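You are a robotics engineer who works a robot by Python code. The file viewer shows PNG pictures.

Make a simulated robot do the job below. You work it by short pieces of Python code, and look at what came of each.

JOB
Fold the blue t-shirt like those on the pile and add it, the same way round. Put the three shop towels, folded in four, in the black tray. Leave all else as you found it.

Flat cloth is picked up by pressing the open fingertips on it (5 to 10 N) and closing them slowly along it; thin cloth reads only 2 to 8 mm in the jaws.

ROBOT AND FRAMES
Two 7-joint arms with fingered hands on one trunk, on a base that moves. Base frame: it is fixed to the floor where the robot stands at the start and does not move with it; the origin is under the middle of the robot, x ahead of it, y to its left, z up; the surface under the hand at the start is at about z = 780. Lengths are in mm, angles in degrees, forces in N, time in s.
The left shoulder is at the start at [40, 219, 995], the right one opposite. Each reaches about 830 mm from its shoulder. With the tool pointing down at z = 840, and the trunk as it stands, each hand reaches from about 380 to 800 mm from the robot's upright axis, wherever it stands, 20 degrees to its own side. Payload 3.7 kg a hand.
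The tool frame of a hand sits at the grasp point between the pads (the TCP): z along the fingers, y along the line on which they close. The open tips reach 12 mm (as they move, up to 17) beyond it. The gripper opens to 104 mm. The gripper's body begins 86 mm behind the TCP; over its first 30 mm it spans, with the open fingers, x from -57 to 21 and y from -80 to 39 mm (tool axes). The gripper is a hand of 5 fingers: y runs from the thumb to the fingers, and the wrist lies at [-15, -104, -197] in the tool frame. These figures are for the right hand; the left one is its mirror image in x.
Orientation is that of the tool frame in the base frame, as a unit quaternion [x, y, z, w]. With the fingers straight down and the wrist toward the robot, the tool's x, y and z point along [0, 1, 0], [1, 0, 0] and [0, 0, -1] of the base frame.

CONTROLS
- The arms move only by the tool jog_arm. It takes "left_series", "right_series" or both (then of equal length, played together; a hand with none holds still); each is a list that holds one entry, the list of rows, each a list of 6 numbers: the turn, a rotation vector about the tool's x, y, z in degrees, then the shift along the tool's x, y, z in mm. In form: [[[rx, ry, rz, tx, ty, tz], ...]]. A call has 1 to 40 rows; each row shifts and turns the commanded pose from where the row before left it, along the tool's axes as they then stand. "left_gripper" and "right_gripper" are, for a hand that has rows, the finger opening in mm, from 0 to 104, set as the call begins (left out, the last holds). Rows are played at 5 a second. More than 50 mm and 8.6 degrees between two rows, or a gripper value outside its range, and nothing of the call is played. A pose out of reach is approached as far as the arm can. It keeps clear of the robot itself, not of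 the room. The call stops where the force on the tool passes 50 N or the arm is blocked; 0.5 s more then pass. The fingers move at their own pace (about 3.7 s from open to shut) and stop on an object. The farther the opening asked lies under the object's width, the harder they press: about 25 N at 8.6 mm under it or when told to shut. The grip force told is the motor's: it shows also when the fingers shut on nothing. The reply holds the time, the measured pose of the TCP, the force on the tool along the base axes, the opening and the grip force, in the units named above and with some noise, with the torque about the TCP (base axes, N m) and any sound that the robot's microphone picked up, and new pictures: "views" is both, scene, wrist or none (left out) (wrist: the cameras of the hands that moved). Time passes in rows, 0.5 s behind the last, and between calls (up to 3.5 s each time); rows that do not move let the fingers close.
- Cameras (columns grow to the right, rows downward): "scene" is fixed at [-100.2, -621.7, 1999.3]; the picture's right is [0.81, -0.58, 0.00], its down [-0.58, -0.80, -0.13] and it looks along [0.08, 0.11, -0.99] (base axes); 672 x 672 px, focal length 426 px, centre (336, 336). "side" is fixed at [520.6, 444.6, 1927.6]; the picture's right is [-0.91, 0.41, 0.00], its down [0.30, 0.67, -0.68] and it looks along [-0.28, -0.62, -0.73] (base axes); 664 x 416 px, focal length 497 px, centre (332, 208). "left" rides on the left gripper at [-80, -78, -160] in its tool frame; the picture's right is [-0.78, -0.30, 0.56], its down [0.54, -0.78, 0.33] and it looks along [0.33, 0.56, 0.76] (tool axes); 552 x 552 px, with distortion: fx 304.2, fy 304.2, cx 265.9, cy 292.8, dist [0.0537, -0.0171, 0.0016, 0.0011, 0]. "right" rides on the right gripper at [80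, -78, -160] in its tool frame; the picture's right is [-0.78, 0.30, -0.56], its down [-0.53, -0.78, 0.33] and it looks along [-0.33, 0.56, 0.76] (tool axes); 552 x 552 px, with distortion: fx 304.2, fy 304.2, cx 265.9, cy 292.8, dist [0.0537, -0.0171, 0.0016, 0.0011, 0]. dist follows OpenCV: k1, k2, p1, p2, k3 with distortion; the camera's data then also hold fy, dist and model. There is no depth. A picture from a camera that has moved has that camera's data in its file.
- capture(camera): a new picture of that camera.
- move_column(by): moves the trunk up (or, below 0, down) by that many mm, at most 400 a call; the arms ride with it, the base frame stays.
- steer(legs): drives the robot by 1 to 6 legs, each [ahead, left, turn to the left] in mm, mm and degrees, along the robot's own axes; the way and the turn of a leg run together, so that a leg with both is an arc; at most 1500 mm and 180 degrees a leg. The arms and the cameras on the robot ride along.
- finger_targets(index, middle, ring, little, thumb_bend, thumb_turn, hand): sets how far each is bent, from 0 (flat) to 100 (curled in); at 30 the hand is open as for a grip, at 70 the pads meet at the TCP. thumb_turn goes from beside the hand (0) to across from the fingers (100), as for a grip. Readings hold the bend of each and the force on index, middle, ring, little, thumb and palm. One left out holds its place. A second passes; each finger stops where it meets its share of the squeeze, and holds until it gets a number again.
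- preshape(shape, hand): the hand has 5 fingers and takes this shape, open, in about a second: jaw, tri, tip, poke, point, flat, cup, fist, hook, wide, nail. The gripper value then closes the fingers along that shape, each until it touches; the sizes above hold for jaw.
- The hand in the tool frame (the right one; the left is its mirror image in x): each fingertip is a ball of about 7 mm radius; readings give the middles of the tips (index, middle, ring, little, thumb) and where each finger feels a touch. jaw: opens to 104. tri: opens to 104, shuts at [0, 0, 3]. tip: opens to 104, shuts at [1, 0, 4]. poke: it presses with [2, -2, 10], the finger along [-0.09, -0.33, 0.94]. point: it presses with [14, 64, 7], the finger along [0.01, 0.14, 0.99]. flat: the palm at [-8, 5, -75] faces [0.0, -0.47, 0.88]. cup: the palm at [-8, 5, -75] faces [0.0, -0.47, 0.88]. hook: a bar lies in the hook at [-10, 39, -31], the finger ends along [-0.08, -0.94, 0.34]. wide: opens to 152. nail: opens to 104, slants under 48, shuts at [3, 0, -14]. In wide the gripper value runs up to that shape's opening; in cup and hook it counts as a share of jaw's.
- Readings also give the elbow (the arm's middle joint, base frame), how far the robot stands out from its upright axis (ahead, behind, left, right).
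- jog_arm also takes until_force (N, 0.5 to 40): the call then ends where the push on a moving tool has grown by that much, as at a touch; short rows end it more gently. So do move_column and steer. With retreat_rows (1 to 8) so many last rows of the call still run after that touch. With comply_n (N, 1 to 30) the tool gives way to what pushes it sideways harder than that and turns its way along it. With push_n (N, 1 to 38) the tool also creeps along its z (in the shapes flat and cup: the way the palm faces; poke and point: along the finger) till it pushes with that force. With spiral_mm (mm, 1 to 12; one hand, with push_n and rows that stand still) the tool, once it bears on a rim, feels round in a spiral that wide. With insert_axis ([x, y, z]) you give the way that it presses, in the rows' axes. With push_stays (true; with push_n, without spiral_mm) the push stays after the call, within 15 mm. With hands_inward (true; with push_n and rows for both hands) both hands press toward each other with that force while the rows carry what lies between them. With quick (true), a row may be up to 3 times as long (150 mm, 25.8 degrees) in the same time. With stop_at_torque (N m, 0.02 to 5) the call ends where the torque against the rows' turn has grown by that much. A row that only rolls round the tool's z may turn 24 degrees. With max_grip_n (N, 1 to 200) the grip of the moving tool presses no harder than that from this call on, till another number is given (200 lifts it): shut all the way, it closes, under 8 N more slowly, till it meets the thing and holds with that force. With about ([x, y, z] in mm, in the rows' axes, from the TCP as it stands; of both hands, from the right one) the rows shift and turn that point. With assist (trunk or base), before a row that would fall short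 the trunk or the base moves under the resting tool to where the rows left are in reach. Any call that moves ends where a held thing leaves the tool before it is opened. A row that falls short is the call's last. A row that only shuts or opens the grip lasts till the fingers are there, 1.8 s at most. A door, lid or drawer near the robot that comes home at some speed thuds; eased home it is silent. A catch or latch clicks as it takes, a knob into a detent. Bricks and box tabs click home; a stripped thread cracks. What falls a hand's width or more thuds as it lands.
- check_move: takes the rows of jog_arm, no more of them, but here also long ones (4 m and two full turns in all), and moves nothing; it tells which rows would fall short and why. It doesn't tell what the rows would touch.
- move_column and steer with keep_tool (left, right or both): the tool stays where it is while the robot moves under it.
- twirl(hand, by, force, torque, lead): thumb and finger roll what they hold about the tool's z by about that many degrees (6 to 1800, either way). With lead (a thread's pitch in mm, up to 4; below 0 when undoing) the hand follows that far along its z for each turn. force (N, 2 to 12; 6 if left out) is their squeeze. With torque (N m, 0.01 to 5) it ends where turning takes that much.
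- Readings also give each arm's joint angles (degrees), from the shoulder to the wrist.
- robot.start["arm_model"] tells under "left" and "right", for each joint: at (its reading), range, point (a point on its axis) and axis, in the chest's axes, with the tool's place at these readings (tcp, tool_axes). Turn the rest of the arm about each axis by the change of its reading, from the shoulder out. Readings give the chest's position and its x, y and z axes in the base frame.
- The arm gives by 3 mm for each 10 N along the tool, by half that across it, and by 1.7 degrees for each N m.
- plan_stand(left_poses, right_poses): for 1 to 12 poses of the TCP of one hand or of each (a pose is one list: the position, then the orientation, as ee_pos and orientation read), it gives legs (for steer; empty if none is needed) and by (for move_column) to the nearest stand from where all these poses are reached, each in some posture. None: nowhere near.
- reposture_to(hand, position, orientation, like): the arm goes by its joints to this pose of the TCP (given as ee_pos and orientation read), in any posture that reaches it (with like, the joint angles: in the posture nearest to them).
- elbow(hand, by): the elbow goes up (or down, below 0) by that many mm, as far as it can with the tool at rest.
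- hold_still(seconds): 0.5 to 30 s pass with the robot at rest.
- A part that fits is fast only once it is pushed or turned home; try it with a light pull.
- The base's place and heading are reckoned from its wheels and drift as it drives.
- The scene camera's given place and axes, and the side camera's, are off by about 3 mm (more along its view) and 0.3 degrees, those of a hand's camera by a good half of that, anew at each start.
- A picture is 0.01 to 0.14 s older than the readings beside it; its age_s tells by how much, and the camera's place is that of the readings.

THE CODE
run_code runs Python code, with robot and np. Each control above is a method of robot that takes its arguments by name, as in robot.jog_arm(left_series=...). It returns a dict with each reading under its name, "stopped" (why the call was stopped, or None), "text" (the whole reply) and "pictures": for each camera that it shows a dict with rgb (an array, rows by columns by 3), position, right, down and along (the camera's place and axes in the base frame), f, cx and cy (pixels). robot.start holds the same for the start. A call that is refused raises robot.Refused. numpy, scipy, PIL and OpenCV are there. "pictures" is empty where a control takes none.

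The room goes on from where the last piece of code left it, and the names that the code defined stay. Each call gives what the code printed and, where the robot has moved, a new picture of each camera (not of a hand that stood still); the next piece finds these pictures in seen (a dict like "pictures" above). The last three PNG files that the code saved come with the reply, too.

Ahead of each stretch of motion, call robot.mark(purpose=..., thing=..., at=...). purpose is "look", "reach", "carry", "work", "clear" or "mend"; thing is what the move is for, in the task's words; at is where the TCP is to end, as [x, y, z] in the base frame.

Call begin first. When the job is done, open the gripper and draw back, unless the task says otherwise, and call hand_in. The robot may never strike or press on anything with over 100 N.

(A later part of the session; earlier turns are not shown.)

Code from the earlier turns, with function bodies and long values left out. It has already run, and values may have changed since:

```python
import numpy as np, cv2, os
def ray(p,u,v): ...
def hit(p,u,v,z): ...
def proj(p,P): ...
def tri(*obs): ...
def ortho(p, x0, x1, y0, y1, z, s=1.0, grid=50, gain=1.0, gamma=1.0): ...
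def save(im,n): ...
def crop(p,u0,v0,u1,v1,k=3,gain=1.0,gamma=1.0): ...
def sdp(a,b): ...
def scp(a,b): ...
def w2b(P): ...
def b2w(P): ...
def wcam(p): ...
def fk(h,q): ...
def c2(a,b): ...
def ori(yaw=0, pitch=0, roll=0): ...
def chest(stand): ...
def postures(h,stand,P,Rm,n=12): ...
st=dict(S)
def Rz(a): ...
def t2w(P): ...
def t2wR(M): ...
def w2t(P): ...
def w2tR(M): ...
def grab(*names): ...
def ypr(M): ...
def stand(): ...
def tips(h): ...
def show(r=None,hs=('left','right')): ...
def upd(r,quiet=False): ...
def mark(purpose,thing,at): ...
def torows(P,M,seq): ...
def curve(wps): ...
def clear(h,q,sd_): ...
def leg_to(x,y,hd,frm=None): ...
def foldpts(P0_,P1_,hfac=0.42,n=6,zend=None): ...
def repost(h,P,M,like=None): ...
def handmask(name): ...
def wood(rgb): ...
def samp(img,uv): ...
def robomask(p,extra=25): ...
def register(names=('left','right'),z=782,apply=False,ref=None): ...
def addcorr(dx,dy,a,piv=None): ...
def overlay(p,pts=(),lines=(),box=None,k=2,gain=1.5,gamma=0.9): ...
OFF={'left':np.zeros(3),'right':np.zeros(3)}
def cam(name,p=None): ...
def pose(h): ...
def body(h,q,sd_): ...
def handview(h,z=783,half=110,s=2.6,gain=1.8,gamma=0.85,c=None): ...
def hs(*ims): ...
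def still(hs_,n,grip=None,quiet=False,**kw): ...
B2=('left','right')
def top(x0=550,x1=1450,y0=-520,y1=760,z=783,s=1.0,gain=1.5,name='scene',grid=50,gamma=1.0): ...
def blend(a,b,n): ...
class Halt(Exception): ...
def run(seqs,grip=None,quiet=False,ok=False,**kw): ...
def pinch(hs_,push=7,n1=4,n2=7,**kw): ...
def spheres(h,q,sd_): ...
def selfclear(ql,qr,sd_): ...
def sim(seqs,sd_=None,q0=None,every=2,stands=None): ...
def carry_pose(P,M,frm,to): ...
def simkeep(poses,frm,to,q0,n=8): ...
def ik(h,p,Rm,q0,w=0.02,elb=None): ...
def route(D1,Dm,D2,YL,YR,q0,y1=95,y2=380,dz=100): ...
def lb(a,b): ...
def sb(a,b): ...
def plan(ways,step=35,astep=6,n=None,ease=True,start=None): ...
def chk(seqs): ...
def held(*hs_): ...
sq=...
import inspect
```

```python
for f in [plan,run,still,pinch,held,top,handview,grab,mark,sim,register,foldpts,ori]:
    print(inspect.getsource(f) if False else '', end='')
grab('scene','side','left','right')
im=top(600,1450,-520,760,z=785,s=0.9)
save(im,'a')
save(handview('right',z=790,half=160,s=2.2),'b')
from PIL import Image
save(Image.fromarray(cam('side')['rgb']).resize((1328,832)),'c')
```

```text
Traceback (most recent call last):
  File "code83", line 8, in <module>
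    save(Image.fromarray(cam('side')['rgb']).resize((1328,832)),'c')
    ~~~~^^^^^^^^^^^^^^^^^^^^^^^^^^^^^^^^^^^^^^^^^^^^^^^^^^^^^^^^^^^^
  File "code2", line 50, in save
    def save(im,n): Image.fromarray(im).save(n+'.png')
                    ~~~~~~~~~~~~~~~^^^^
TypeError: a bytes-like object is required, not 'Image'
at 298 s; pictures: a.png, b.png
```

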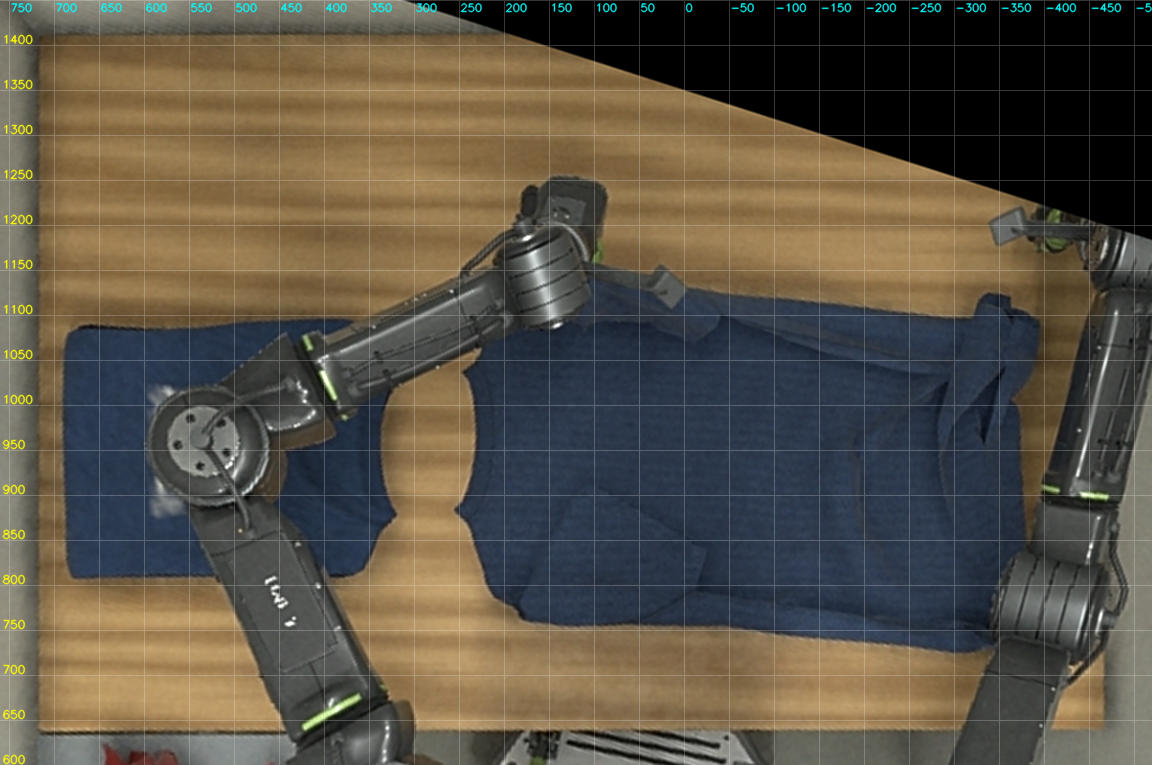

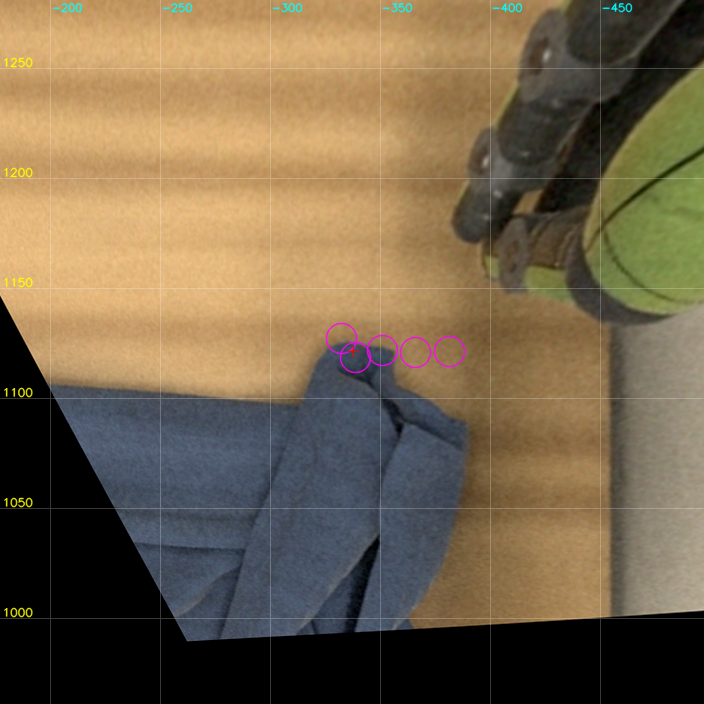

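```python
import cv2
save(crop(cam('side'),0,0,664,416,k=2,gain=1.5,gamma=0.9),'a')
save(crop(cam('right'),0,0,552,552,k=2,gain=1.7,gamma=0.9),'b')
save(crop(cam('left'),0,0,552,552,k=2,gain=1.7,gamma=0.9),'c')
```

```text
at 298 s; pictures: a.png, b.png, c.png
```

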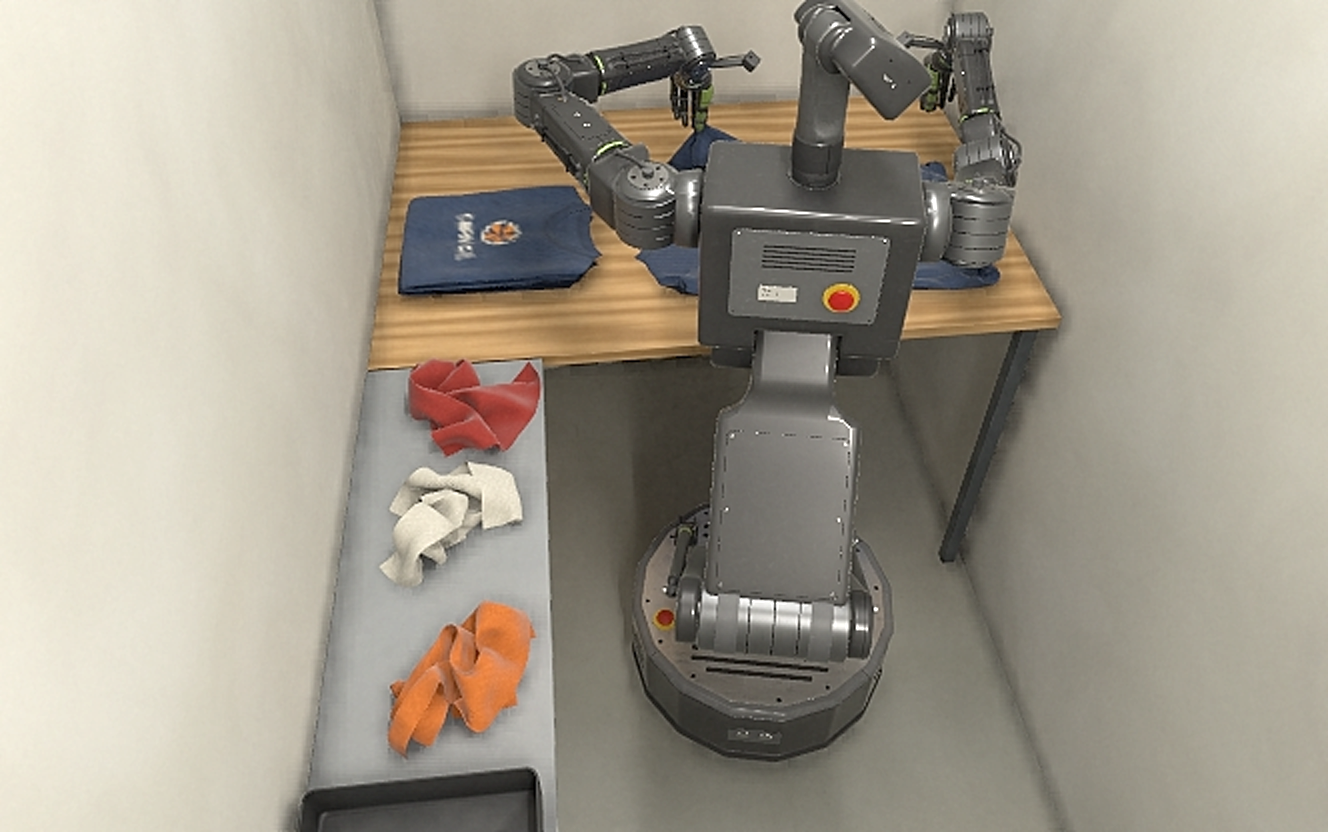

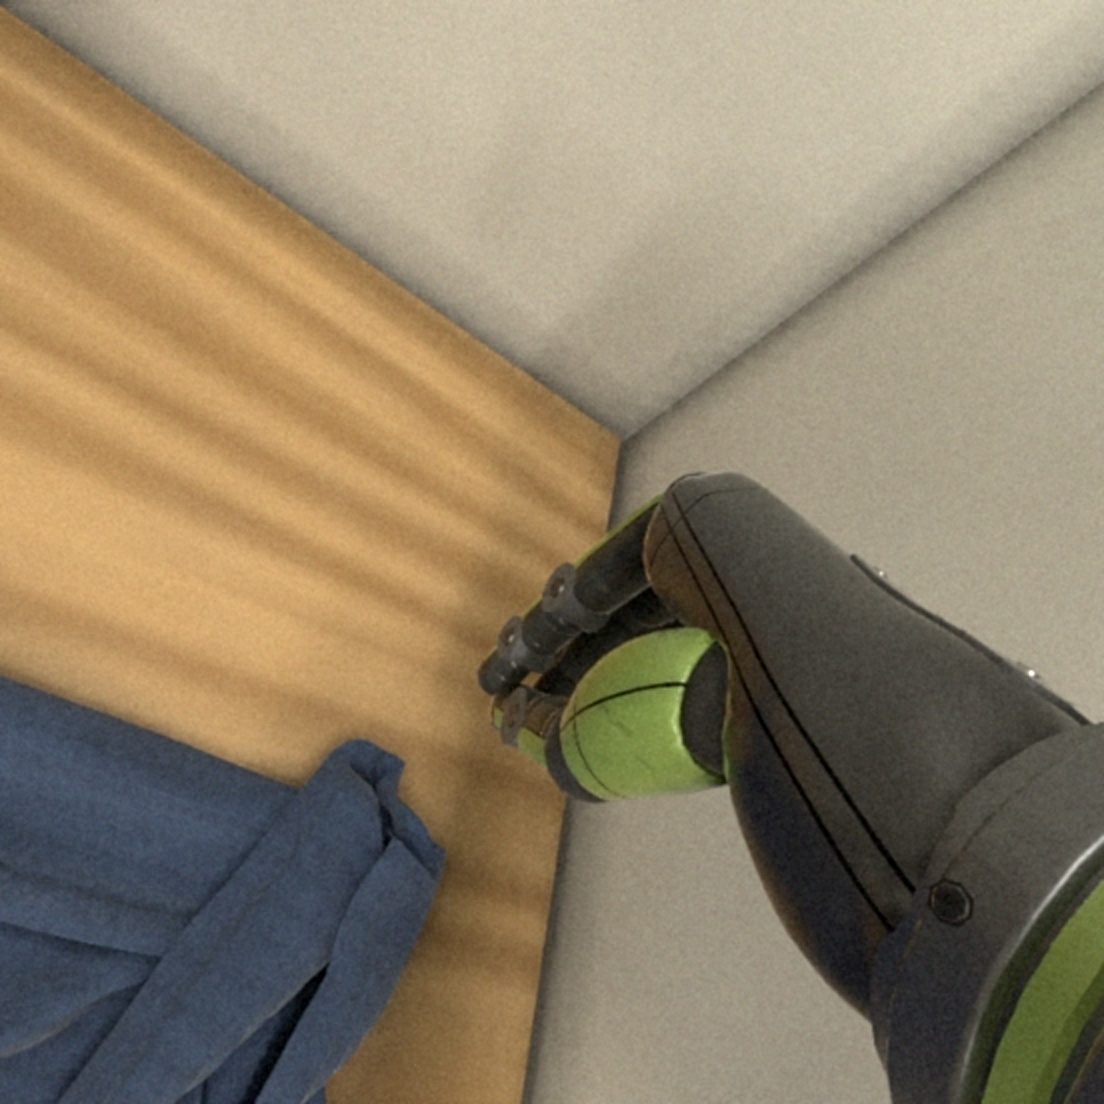

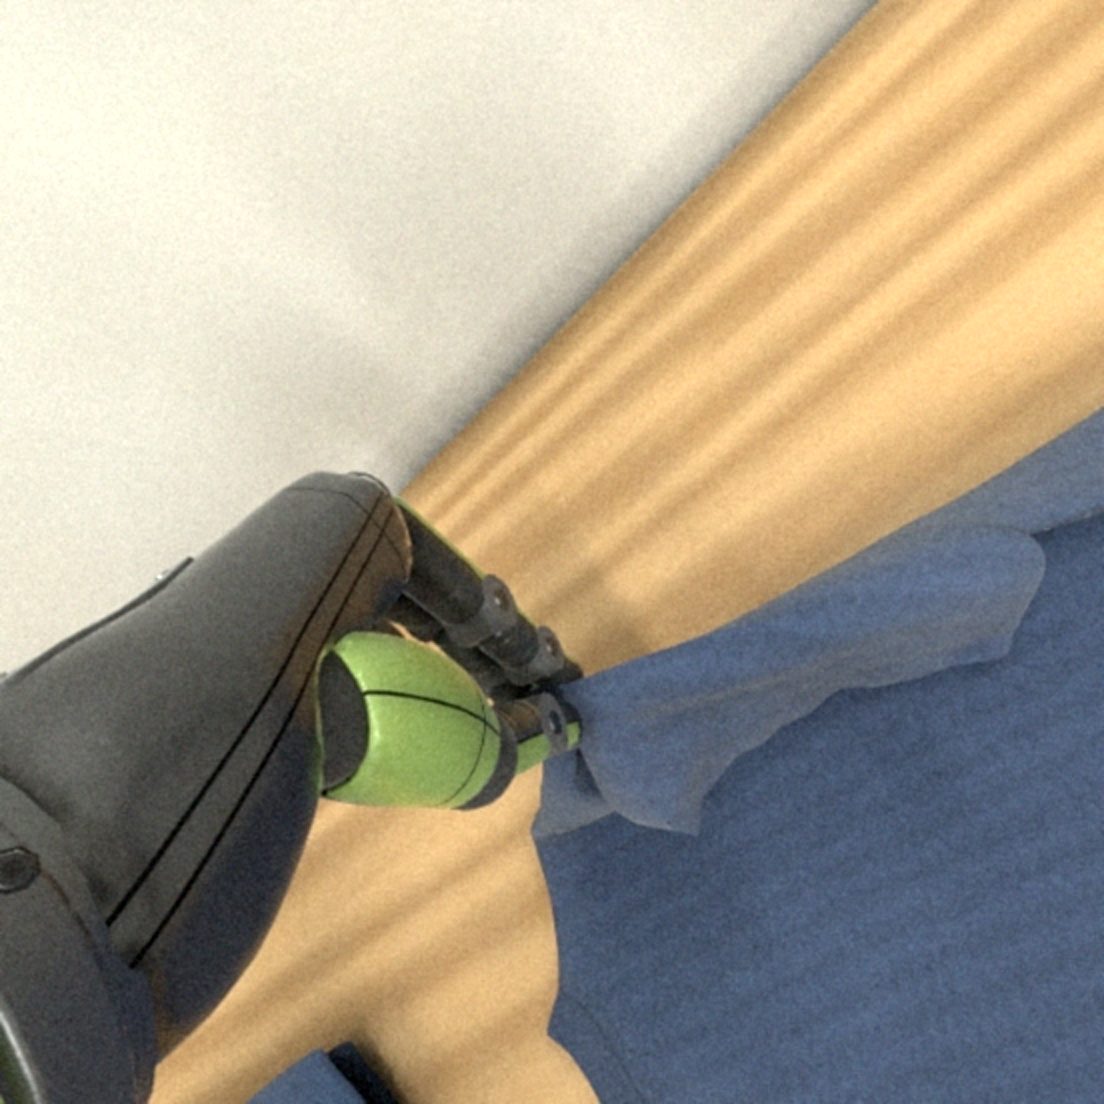

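```python
ims=[]
acc=[]
for i in range(4):
    grab('scene')
    acc.append(cam('scene')['rgb'].astype(float))
p=dict(cam('scene')); p['rgb']=np.mean(acc,0).astype(np.uint8)
save(ortho(p,680,1180,-470,-100,790,s=2.2,grid=50,gain=2.3,gamma=1.0),'a')
save(crop(cam('right'),0,320,260,552,k=4,gain=2.2,gamma=1.0),'b')
```

```text
at 298 s; pictures: a.png, b.png
```

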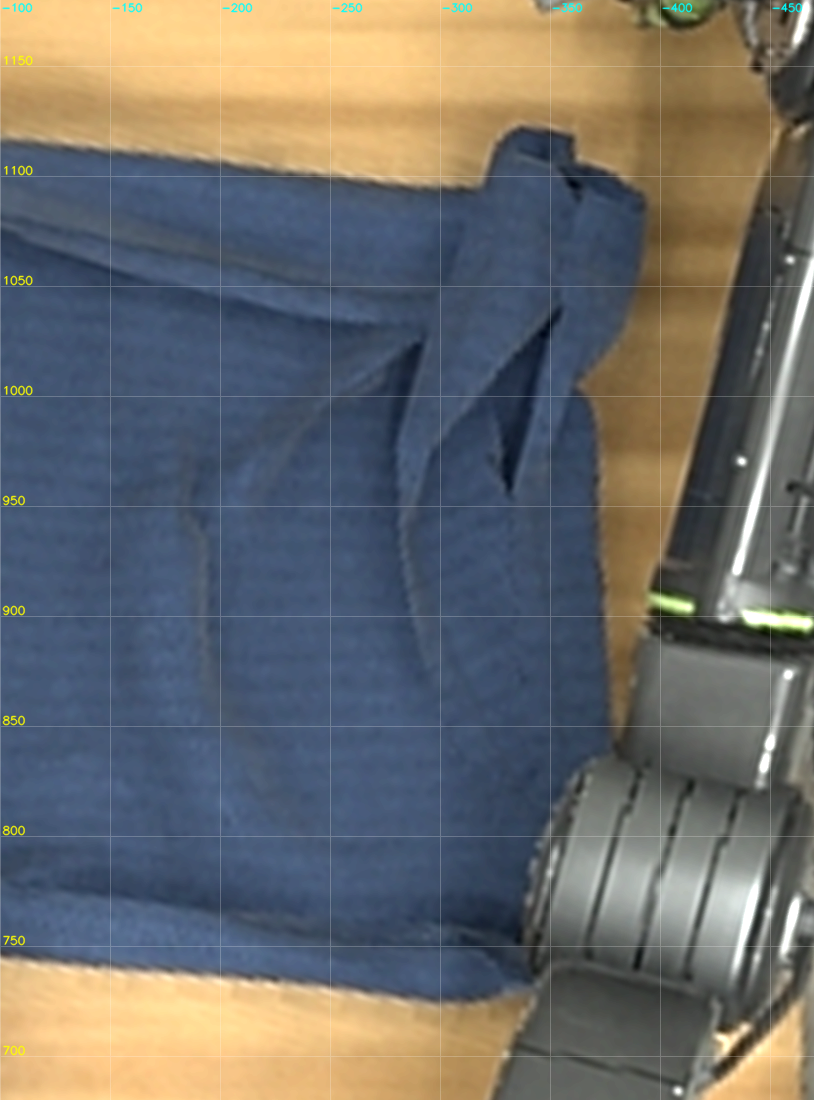

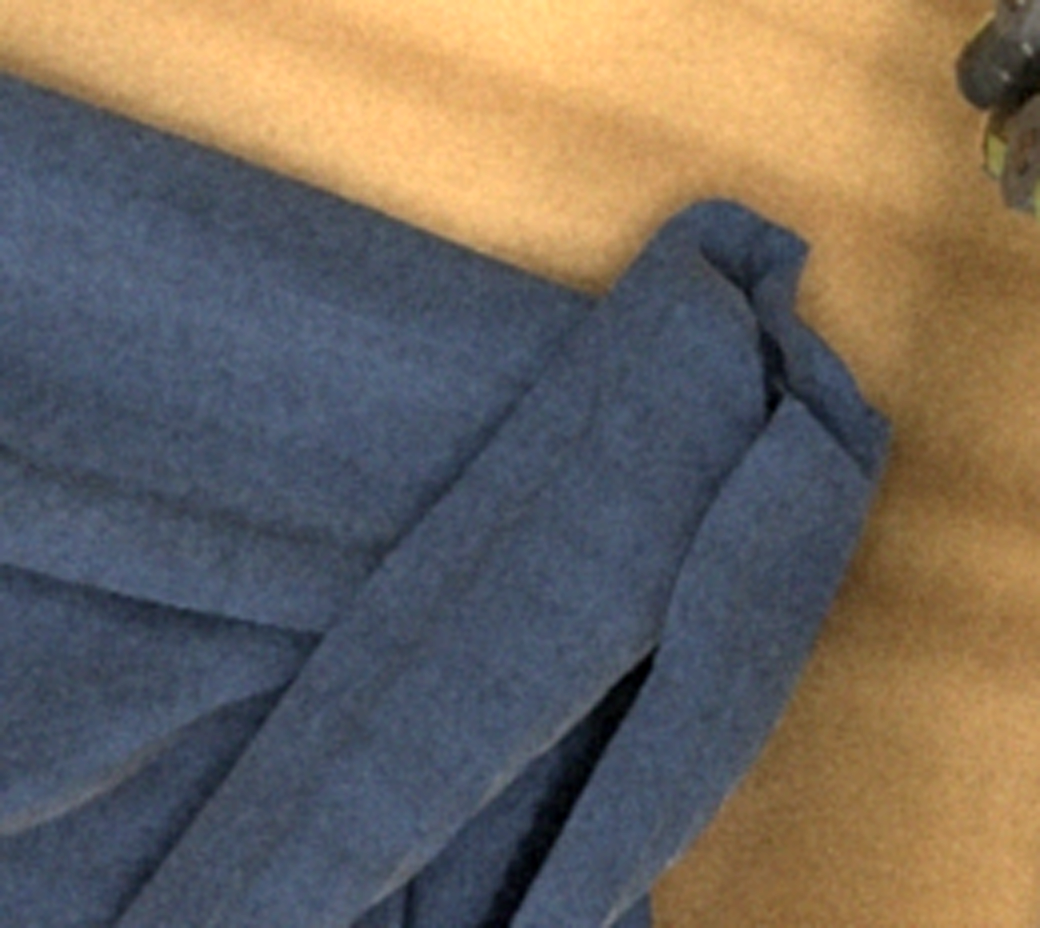

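```python
mark('mend','blue t-shirt',(1113,-336,800))
seq=plan({'right':[((1113,-336,830),ori(-8)),((1113,-336,812),ori(-8))]},step=25)
sim(seq); chk(seq)
run(seq,grip={'right':28})
grab('right')
save(handview('right',z=795,half=90,s=4),'a')
```

```text
sim right 6 rows (69, 'lf-Rwall', 0) ikerr 0.0 q [59, 15, -23, 45, 27, -62, 1] elb [ 719. -291.  979.]
   self (190, 'Relb-chest', 5)
t 299.3 stand [ 471.6   56.3  -11.9 1120.9] out [770.0, 370.0, 480.0, 360.0] 
left [1089.6  114.5  925.2] ypr [-8.5 -0.  -0.4] F [-0.2 -0.5 -0.4] w 0.0 g 24.7 ff [0.0, 0.1, 0.1, 0.0, 0.0, 0.0] elb [ 840.  397. 1140.] q [95, 41, -96, 94, 61, -67, 63]
right [1112.7 -335.9  811.4] ypr [-7.9 -0.1  0.2] F [-0.3  0.1 -0.1] w 25.9 g 0.1 ff [0.0, 0.0, 0.1, 0.1, 0.0, 0.1] elb [ 716. -296.  975.] q [58, 14, -23, 46, 26, -63, 2]
at 299 s; pictures: scene, right, side, a.png
```

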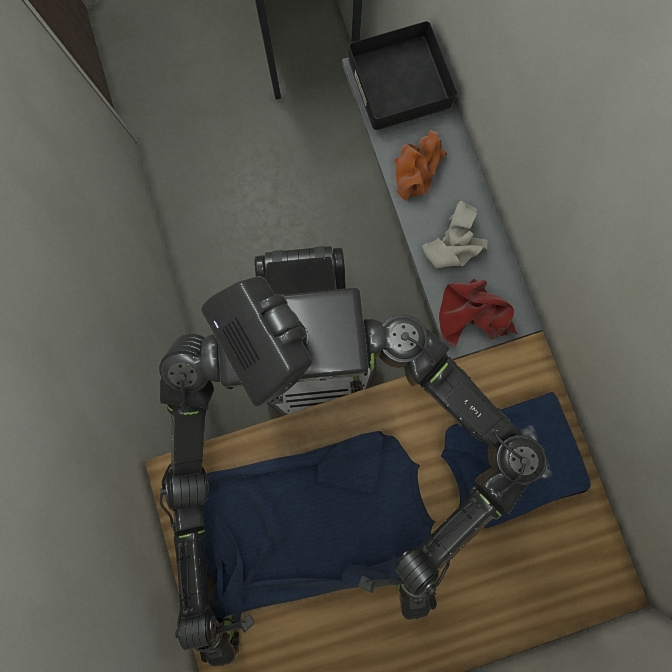

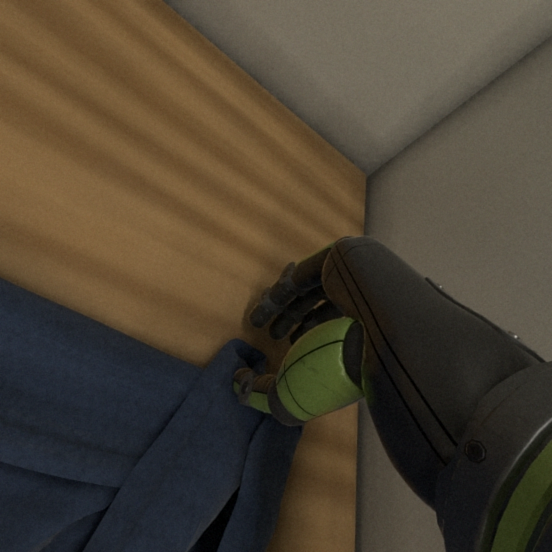

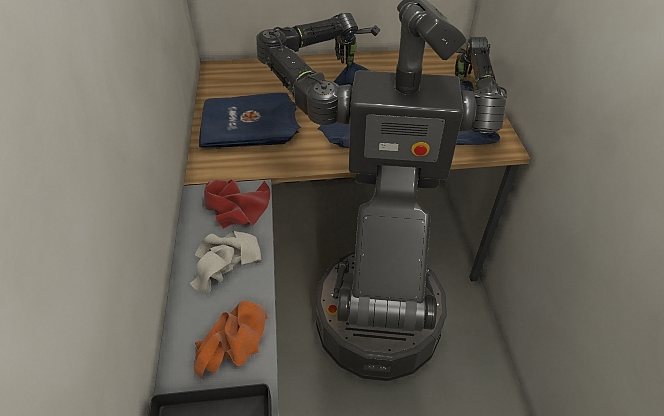

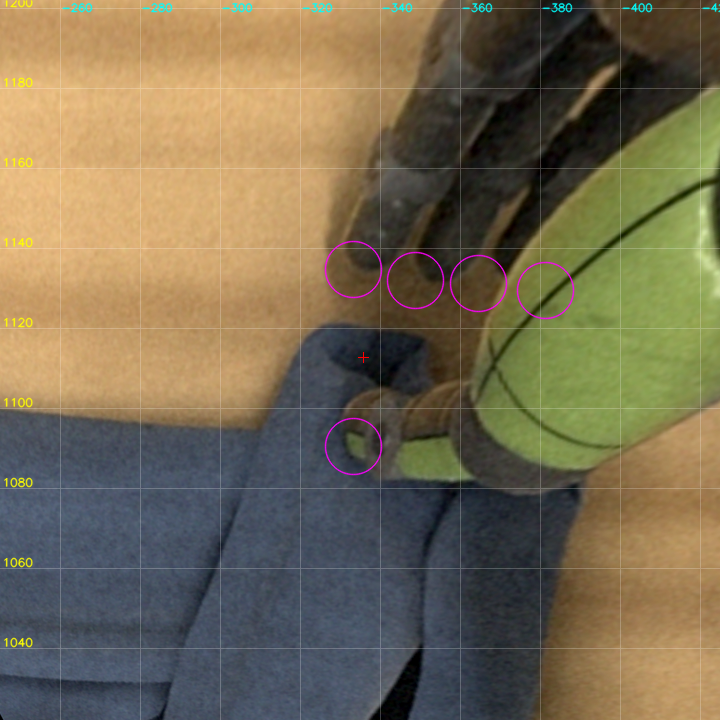

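```python
run(plan({'right':[((1116,-335,803),ori(-8))]},n=2))
pinch(['right'],push=6)
print(held('right'))
seq=plan({'right':[((1118,-340,850),ori(-8)),((1122,-350,900),ori(-8))]},step=20)
run(seq)
print(held('right'))
grab('right','scene')
save(top(650,1350,-500,330,z=785,s=1.3,gain=1.9),'a')
save(crop(cam('right'),0,200,400,552,k=2,gain=2.0,gamma=1.0),'b')
```

```text
t 300.0 stand [ 471.6   56.3  -11.9 1120.9] out [770.0, 370.0, 480.0, 350.0] 
left [1089.8  114.5  925.1] ypr [-8.5 -0.  -0.4] F [-0.3 -0.4 -0.4] w 0.0 g 25.3 ff [0.1, 0.0, 0.1, 0.1, 0.0, 0.1] elb [ 840.  397. 1140.] q [95, 41, -96, 93, 61, -67, 63]
right [1115.9 -334.7  803. ] ypr [-7.9 -0.1  0.2] F [-0.3 -0.1 -0.2] w 25.9 g 0.1 ff [0.0, 0.0, 0.0, 0.0, 0.1, 0.0] elb [ 720. -292.  977.] q [59, 13, -23, 44, 26, -61, 2]
t 304.5 stand [ 471.6   56.3  -11.9 1120.9] out [760.0, 370.0, 480.0, 350.0] 
left [1089.7  115.2  925.2] ypr [-8.5 -0.  -0.4] F [-0.  -0.3 -0.3] w 0.0 g 24.7 ff [0.0, 0.1, 0.0, 0.0, 0.0, 0.0] elb [ 840.  396. 1140.] q [95, 41, -96, 93, 61, -67, 63]
right [1117.  -334.1  793.5] ypr [-7.9  0.2  0.1] F [-0.6  0.6  5.8] w 0.0 g 25.3 ff [0.0, 0.0, 0.1, 0.0, 0.0, 0.0] elb [ 719. -289.  976.] q [59, 13, -23, 42, 26, -59, 1]
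True
t 306.7 stand [ 471.6   56.3  -11.9 1120.9] out [760.0, 370.0, 480.0, 360.0] 
left [1089.8  114.6  925.1] ypr [-8.5 -0.  -0.4] F [-0.3 -0.4 -0.6] w 0.0 g 25.1 ff [0.1, 0.1, 0.0, 0.1, 0.0, 0.0] elb [ 840.  397. 1140.] q [95, 41, -96, 94, 61, -67, 63]
right [1121.1 -350.4  895.7] ypr [-8.  -0.1  0.2] F [-0.4  0.2 -0.1] w 0.0 g 2.6 ff [0.0, 0.0, 0.0, 0.0, 0.1, 0.1] elb [ 734. -303. 1019.] q [67, 15, -22, 45, 27, -71, 0]
False
at 308 s; pictures: scene, right, side, a.png, b.png
```

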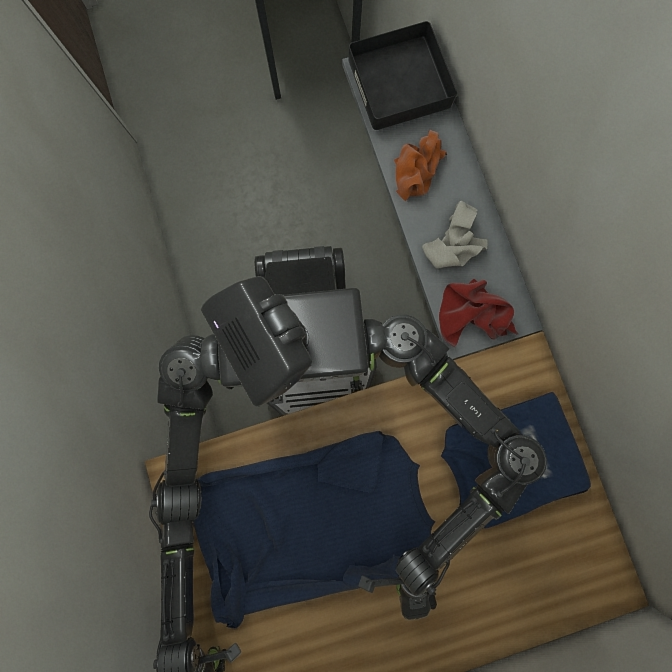

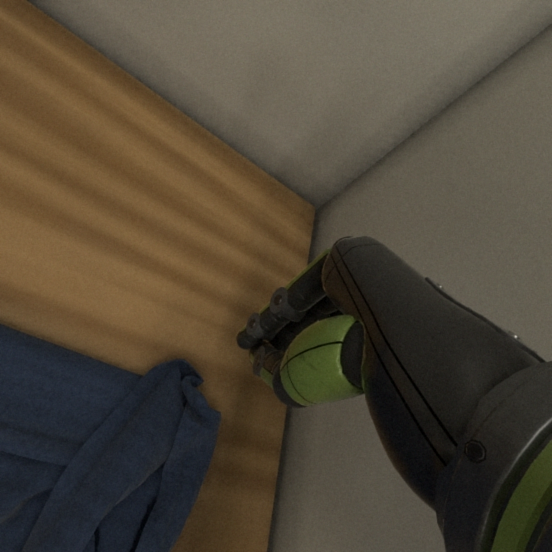

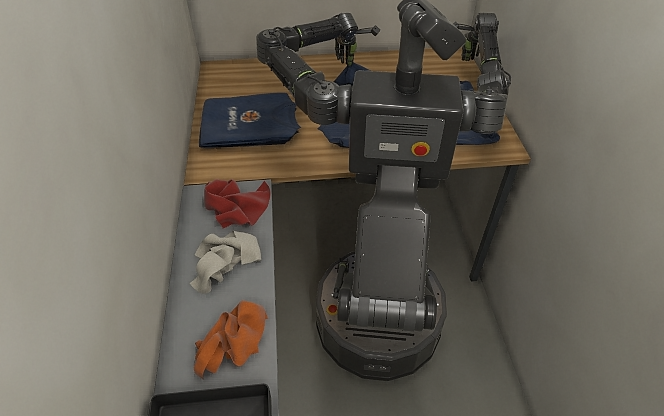

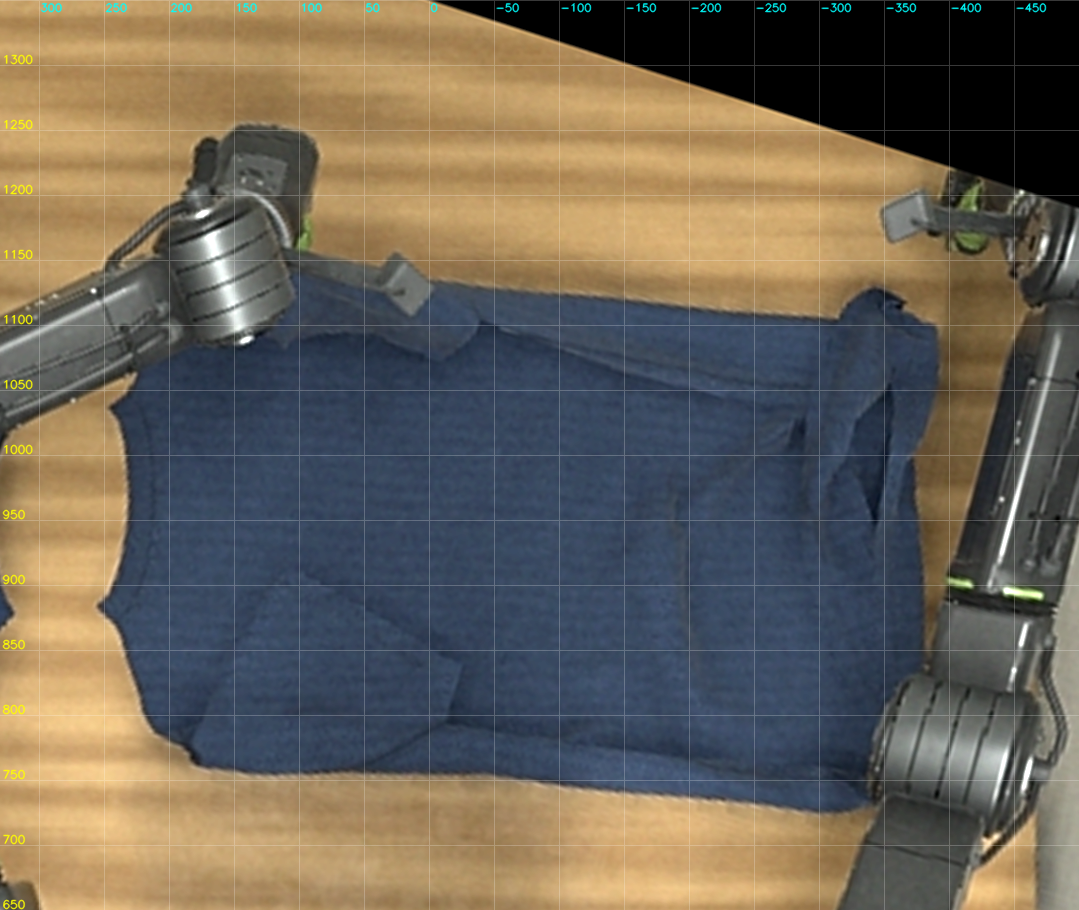

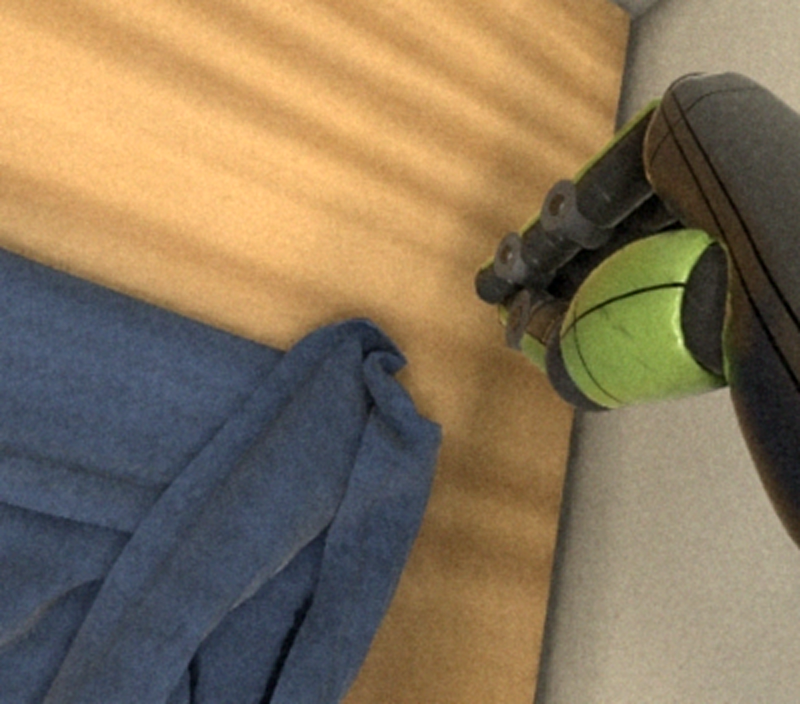

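```python
mark('mend','blue t-shirt',(1045,-365,860))
seq=plan({'right':[((1035,-362,865),ori(-8))]},step=25)
sim(seq); chk(seq)
run(seq,grip={'right':60})
acc=[]
for i in range(4):
    grab('right'); acc.append(cam('right')['rgb'].astype(float))
p=dict(cam('right')); p['rgb']=np.mean(acc,0).astype(np.uint8)
save(crop(p,0,130,422,552,k=2.5,gain=2.4,gamma=1.0),'a')
save(ortho(p,880,1160,-420,-220,795,s=3.5,grid=20,gain=2.4),'b')
```

```text
sim right 6 rows (45, 'lf-Rwall', 5) ikerr 0.0 q [48, 25, -17, 75, 30, -80, 5] elb [ 662. -340.  944.]
   self (196, 'Relb-chest', 5)
t 310.1 stand [ 471.6   56.3  -11.9 1120.9] out [710.0, 370.0, 480.0, 420.0] 
left [1090.   114.4  925.2] ypr [-8.5  0.1 -0.2] F [-0.2 -0.4 -0.4] w 0.0 g 24.8 ff [0.1, 0.0, 0.1, 0.1, 0.1, 0.1] elb [ 840.  396. 1140.] q [95, 41, -96, 93, 61, -67, 63]
right [1034.1 -362.7  865.6] ypr [-8.  -0.2 -0.2] F [-0.6  0.3 -0.3] w 60.7 g 0.0 ff [0.0, 0.0, 0.0, 0.1, 0.0, 0.1] elb [ 661. -344.  943.] q [48, 25, -18, 76, 30, -81, 6]
at 311 s; pictures: scene, right, side, a.png, b.png
```

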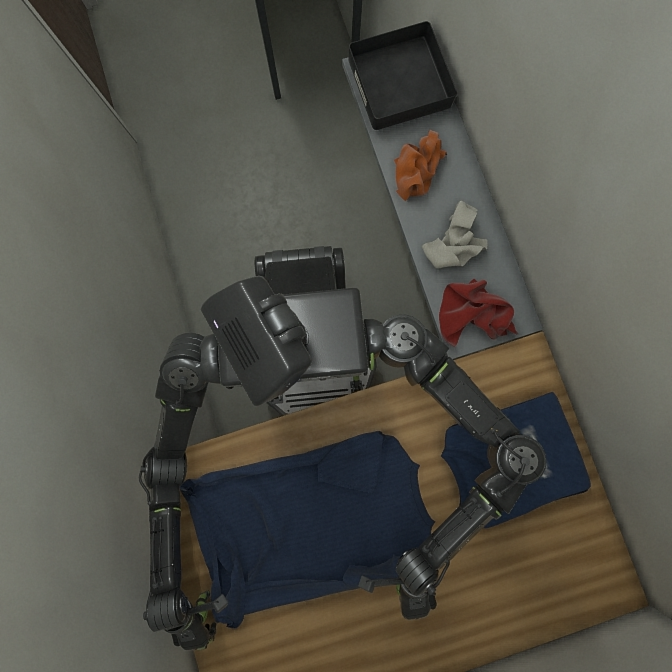

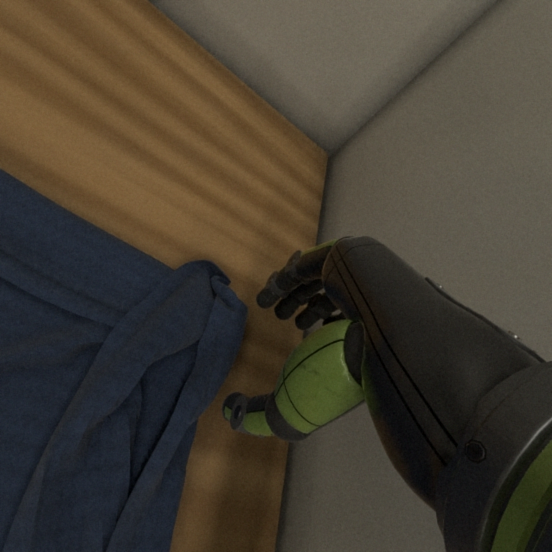

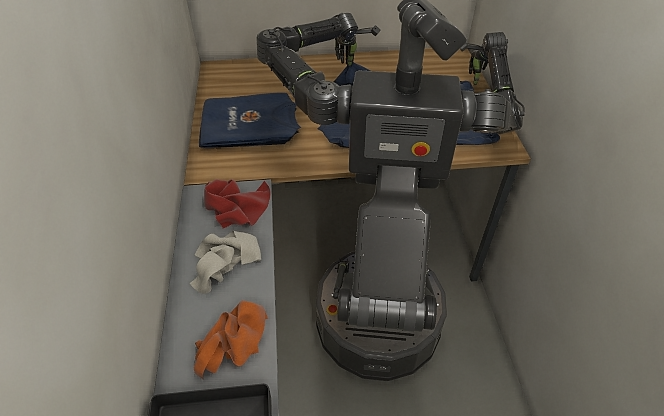

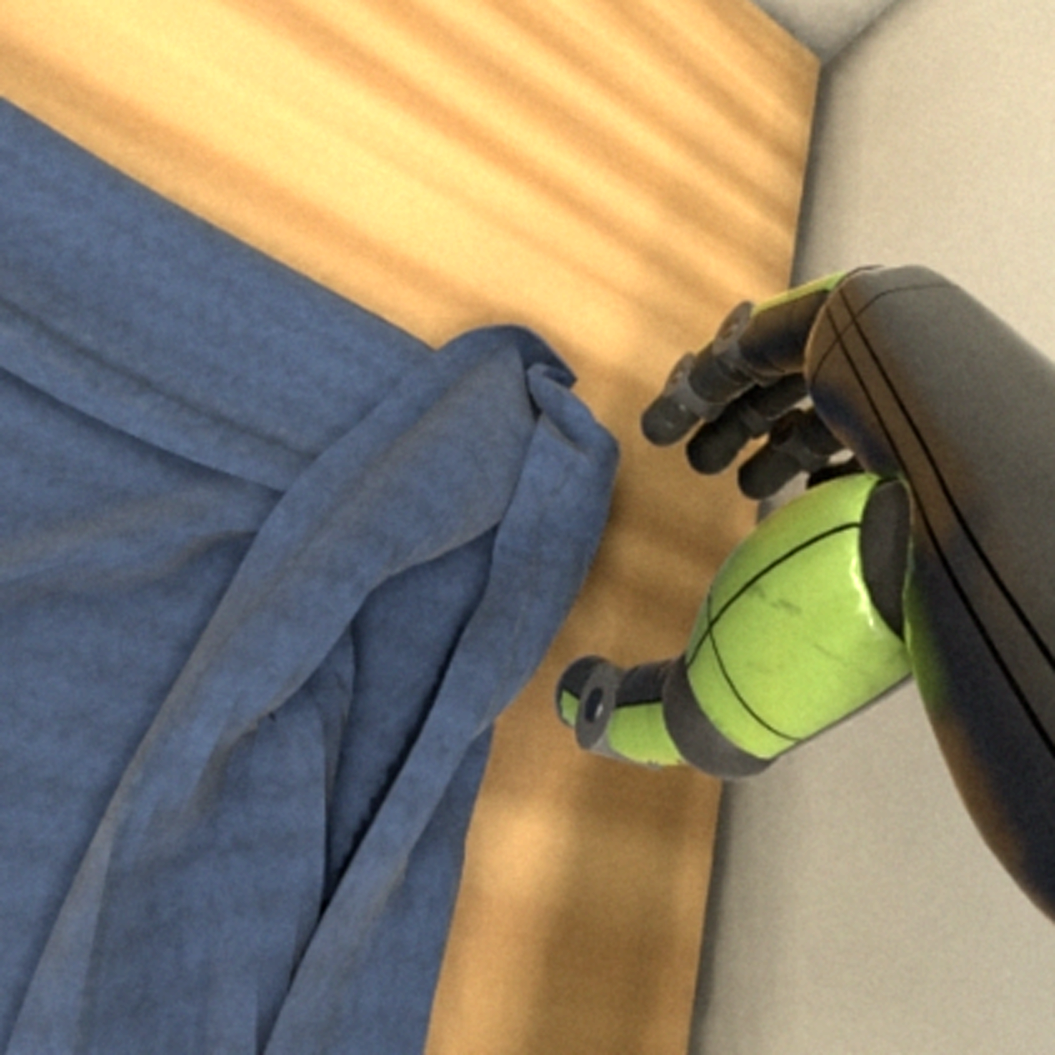

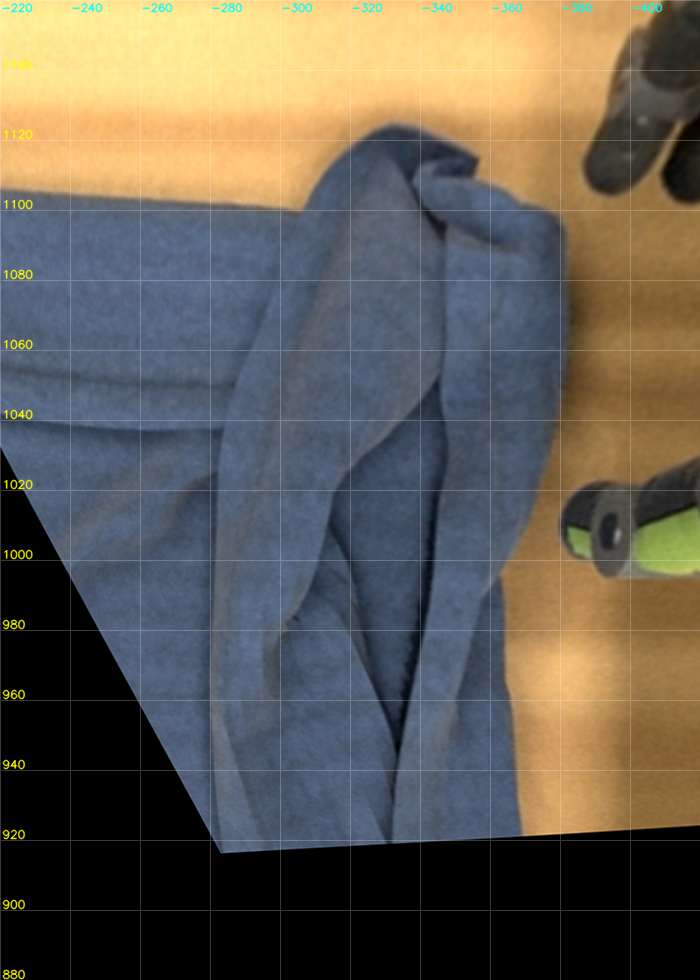

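```python
mark('mend','blue t-shirt',(1056,-362,800))
seq=plan({'right':[((1054,-362,830),ori(-8)),((1056,-362,808),ori(-8))]},step=25)
sim(seq); chk(seq)
run(seq,grip={'right':44},quiet=True)
pinch(['right'],push=7)
print(held('right'))
seq=plan({'right':[((1060,-362,850),ori(-8))]},step=15)
run(seq)
print(held('right'))
grab('right','scene')
save(top(650,1350,-500,330,z=785,s=1.3,gain=1.9),'a')
save(crop(cam('right'),0,200,400,552,k=2.5,gain=2.2,gamma=1.0),'b')
```

```text
sim right 4 rows (44, 'lf-Rwall', 0) ikerr 0.0 q [47, 22, -19, 65, 28, -70, 3] elb [ 668. -324.  936.]
   self (186, 'Relb-chest', 3)
t 319.3 stand [ 471.6   56.3  -12.  1121. ] out [710.0, 370.0, 480.0, 400.0] 
left [1089.9  114.6  925.2] ypr [-8.5 -0.  -0.4] F [-0.  -0.2 -0.4] w 0.0 g 25.2 ff [0.1, 0.0, 0.0, 0.0, 0.0, 0.1] elb [ 841.  397. 1140.] q [95, 41, -96, 93, 61, -67, 63]
right [1056.9 -362.3  794.4] ypr [-8.   0.3 -0.3] F [-1.7 -0.6  7.1] w 0.0 g 24.7 ff [0.0, 0.0, 0.1, 0.1, 0.0, 0.0] elb [ 664. -325.  931.] q [47, 21, -19, 64, 27, -68, 3]
True
t 321.0 stand [ 471.6   56.3  -11.9 1121. ] out [710.0, 370.0, 480.0, 400.0] 
left [1089.8  114.5  925.3] ypr [-8.5  0.1 -0.2] F [ 0.1 -0.2  0.1] w 0.0 g 25.2 ff [0.0, 0.1, 0.0, 0.0, 0.0, 0.0] elb [ 840.  397. 1140.] q [95, 41, -96, 93, 61, -67, 63]
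right [1059.6 -361.8  844.6] ypr [-8.  -0.2  0.1] F [-0.7  0.4 -0.3] w 0.0 g 25.0 ff [0.0, 0.0, 0.0, 0.1, 0.0, 0.0] elb [ 676. -330.  949.] q [51, 22, -19, 67, 28, -76, 4]
True
at 322 s; pictures: scene, right, side, a.png, b.png
```

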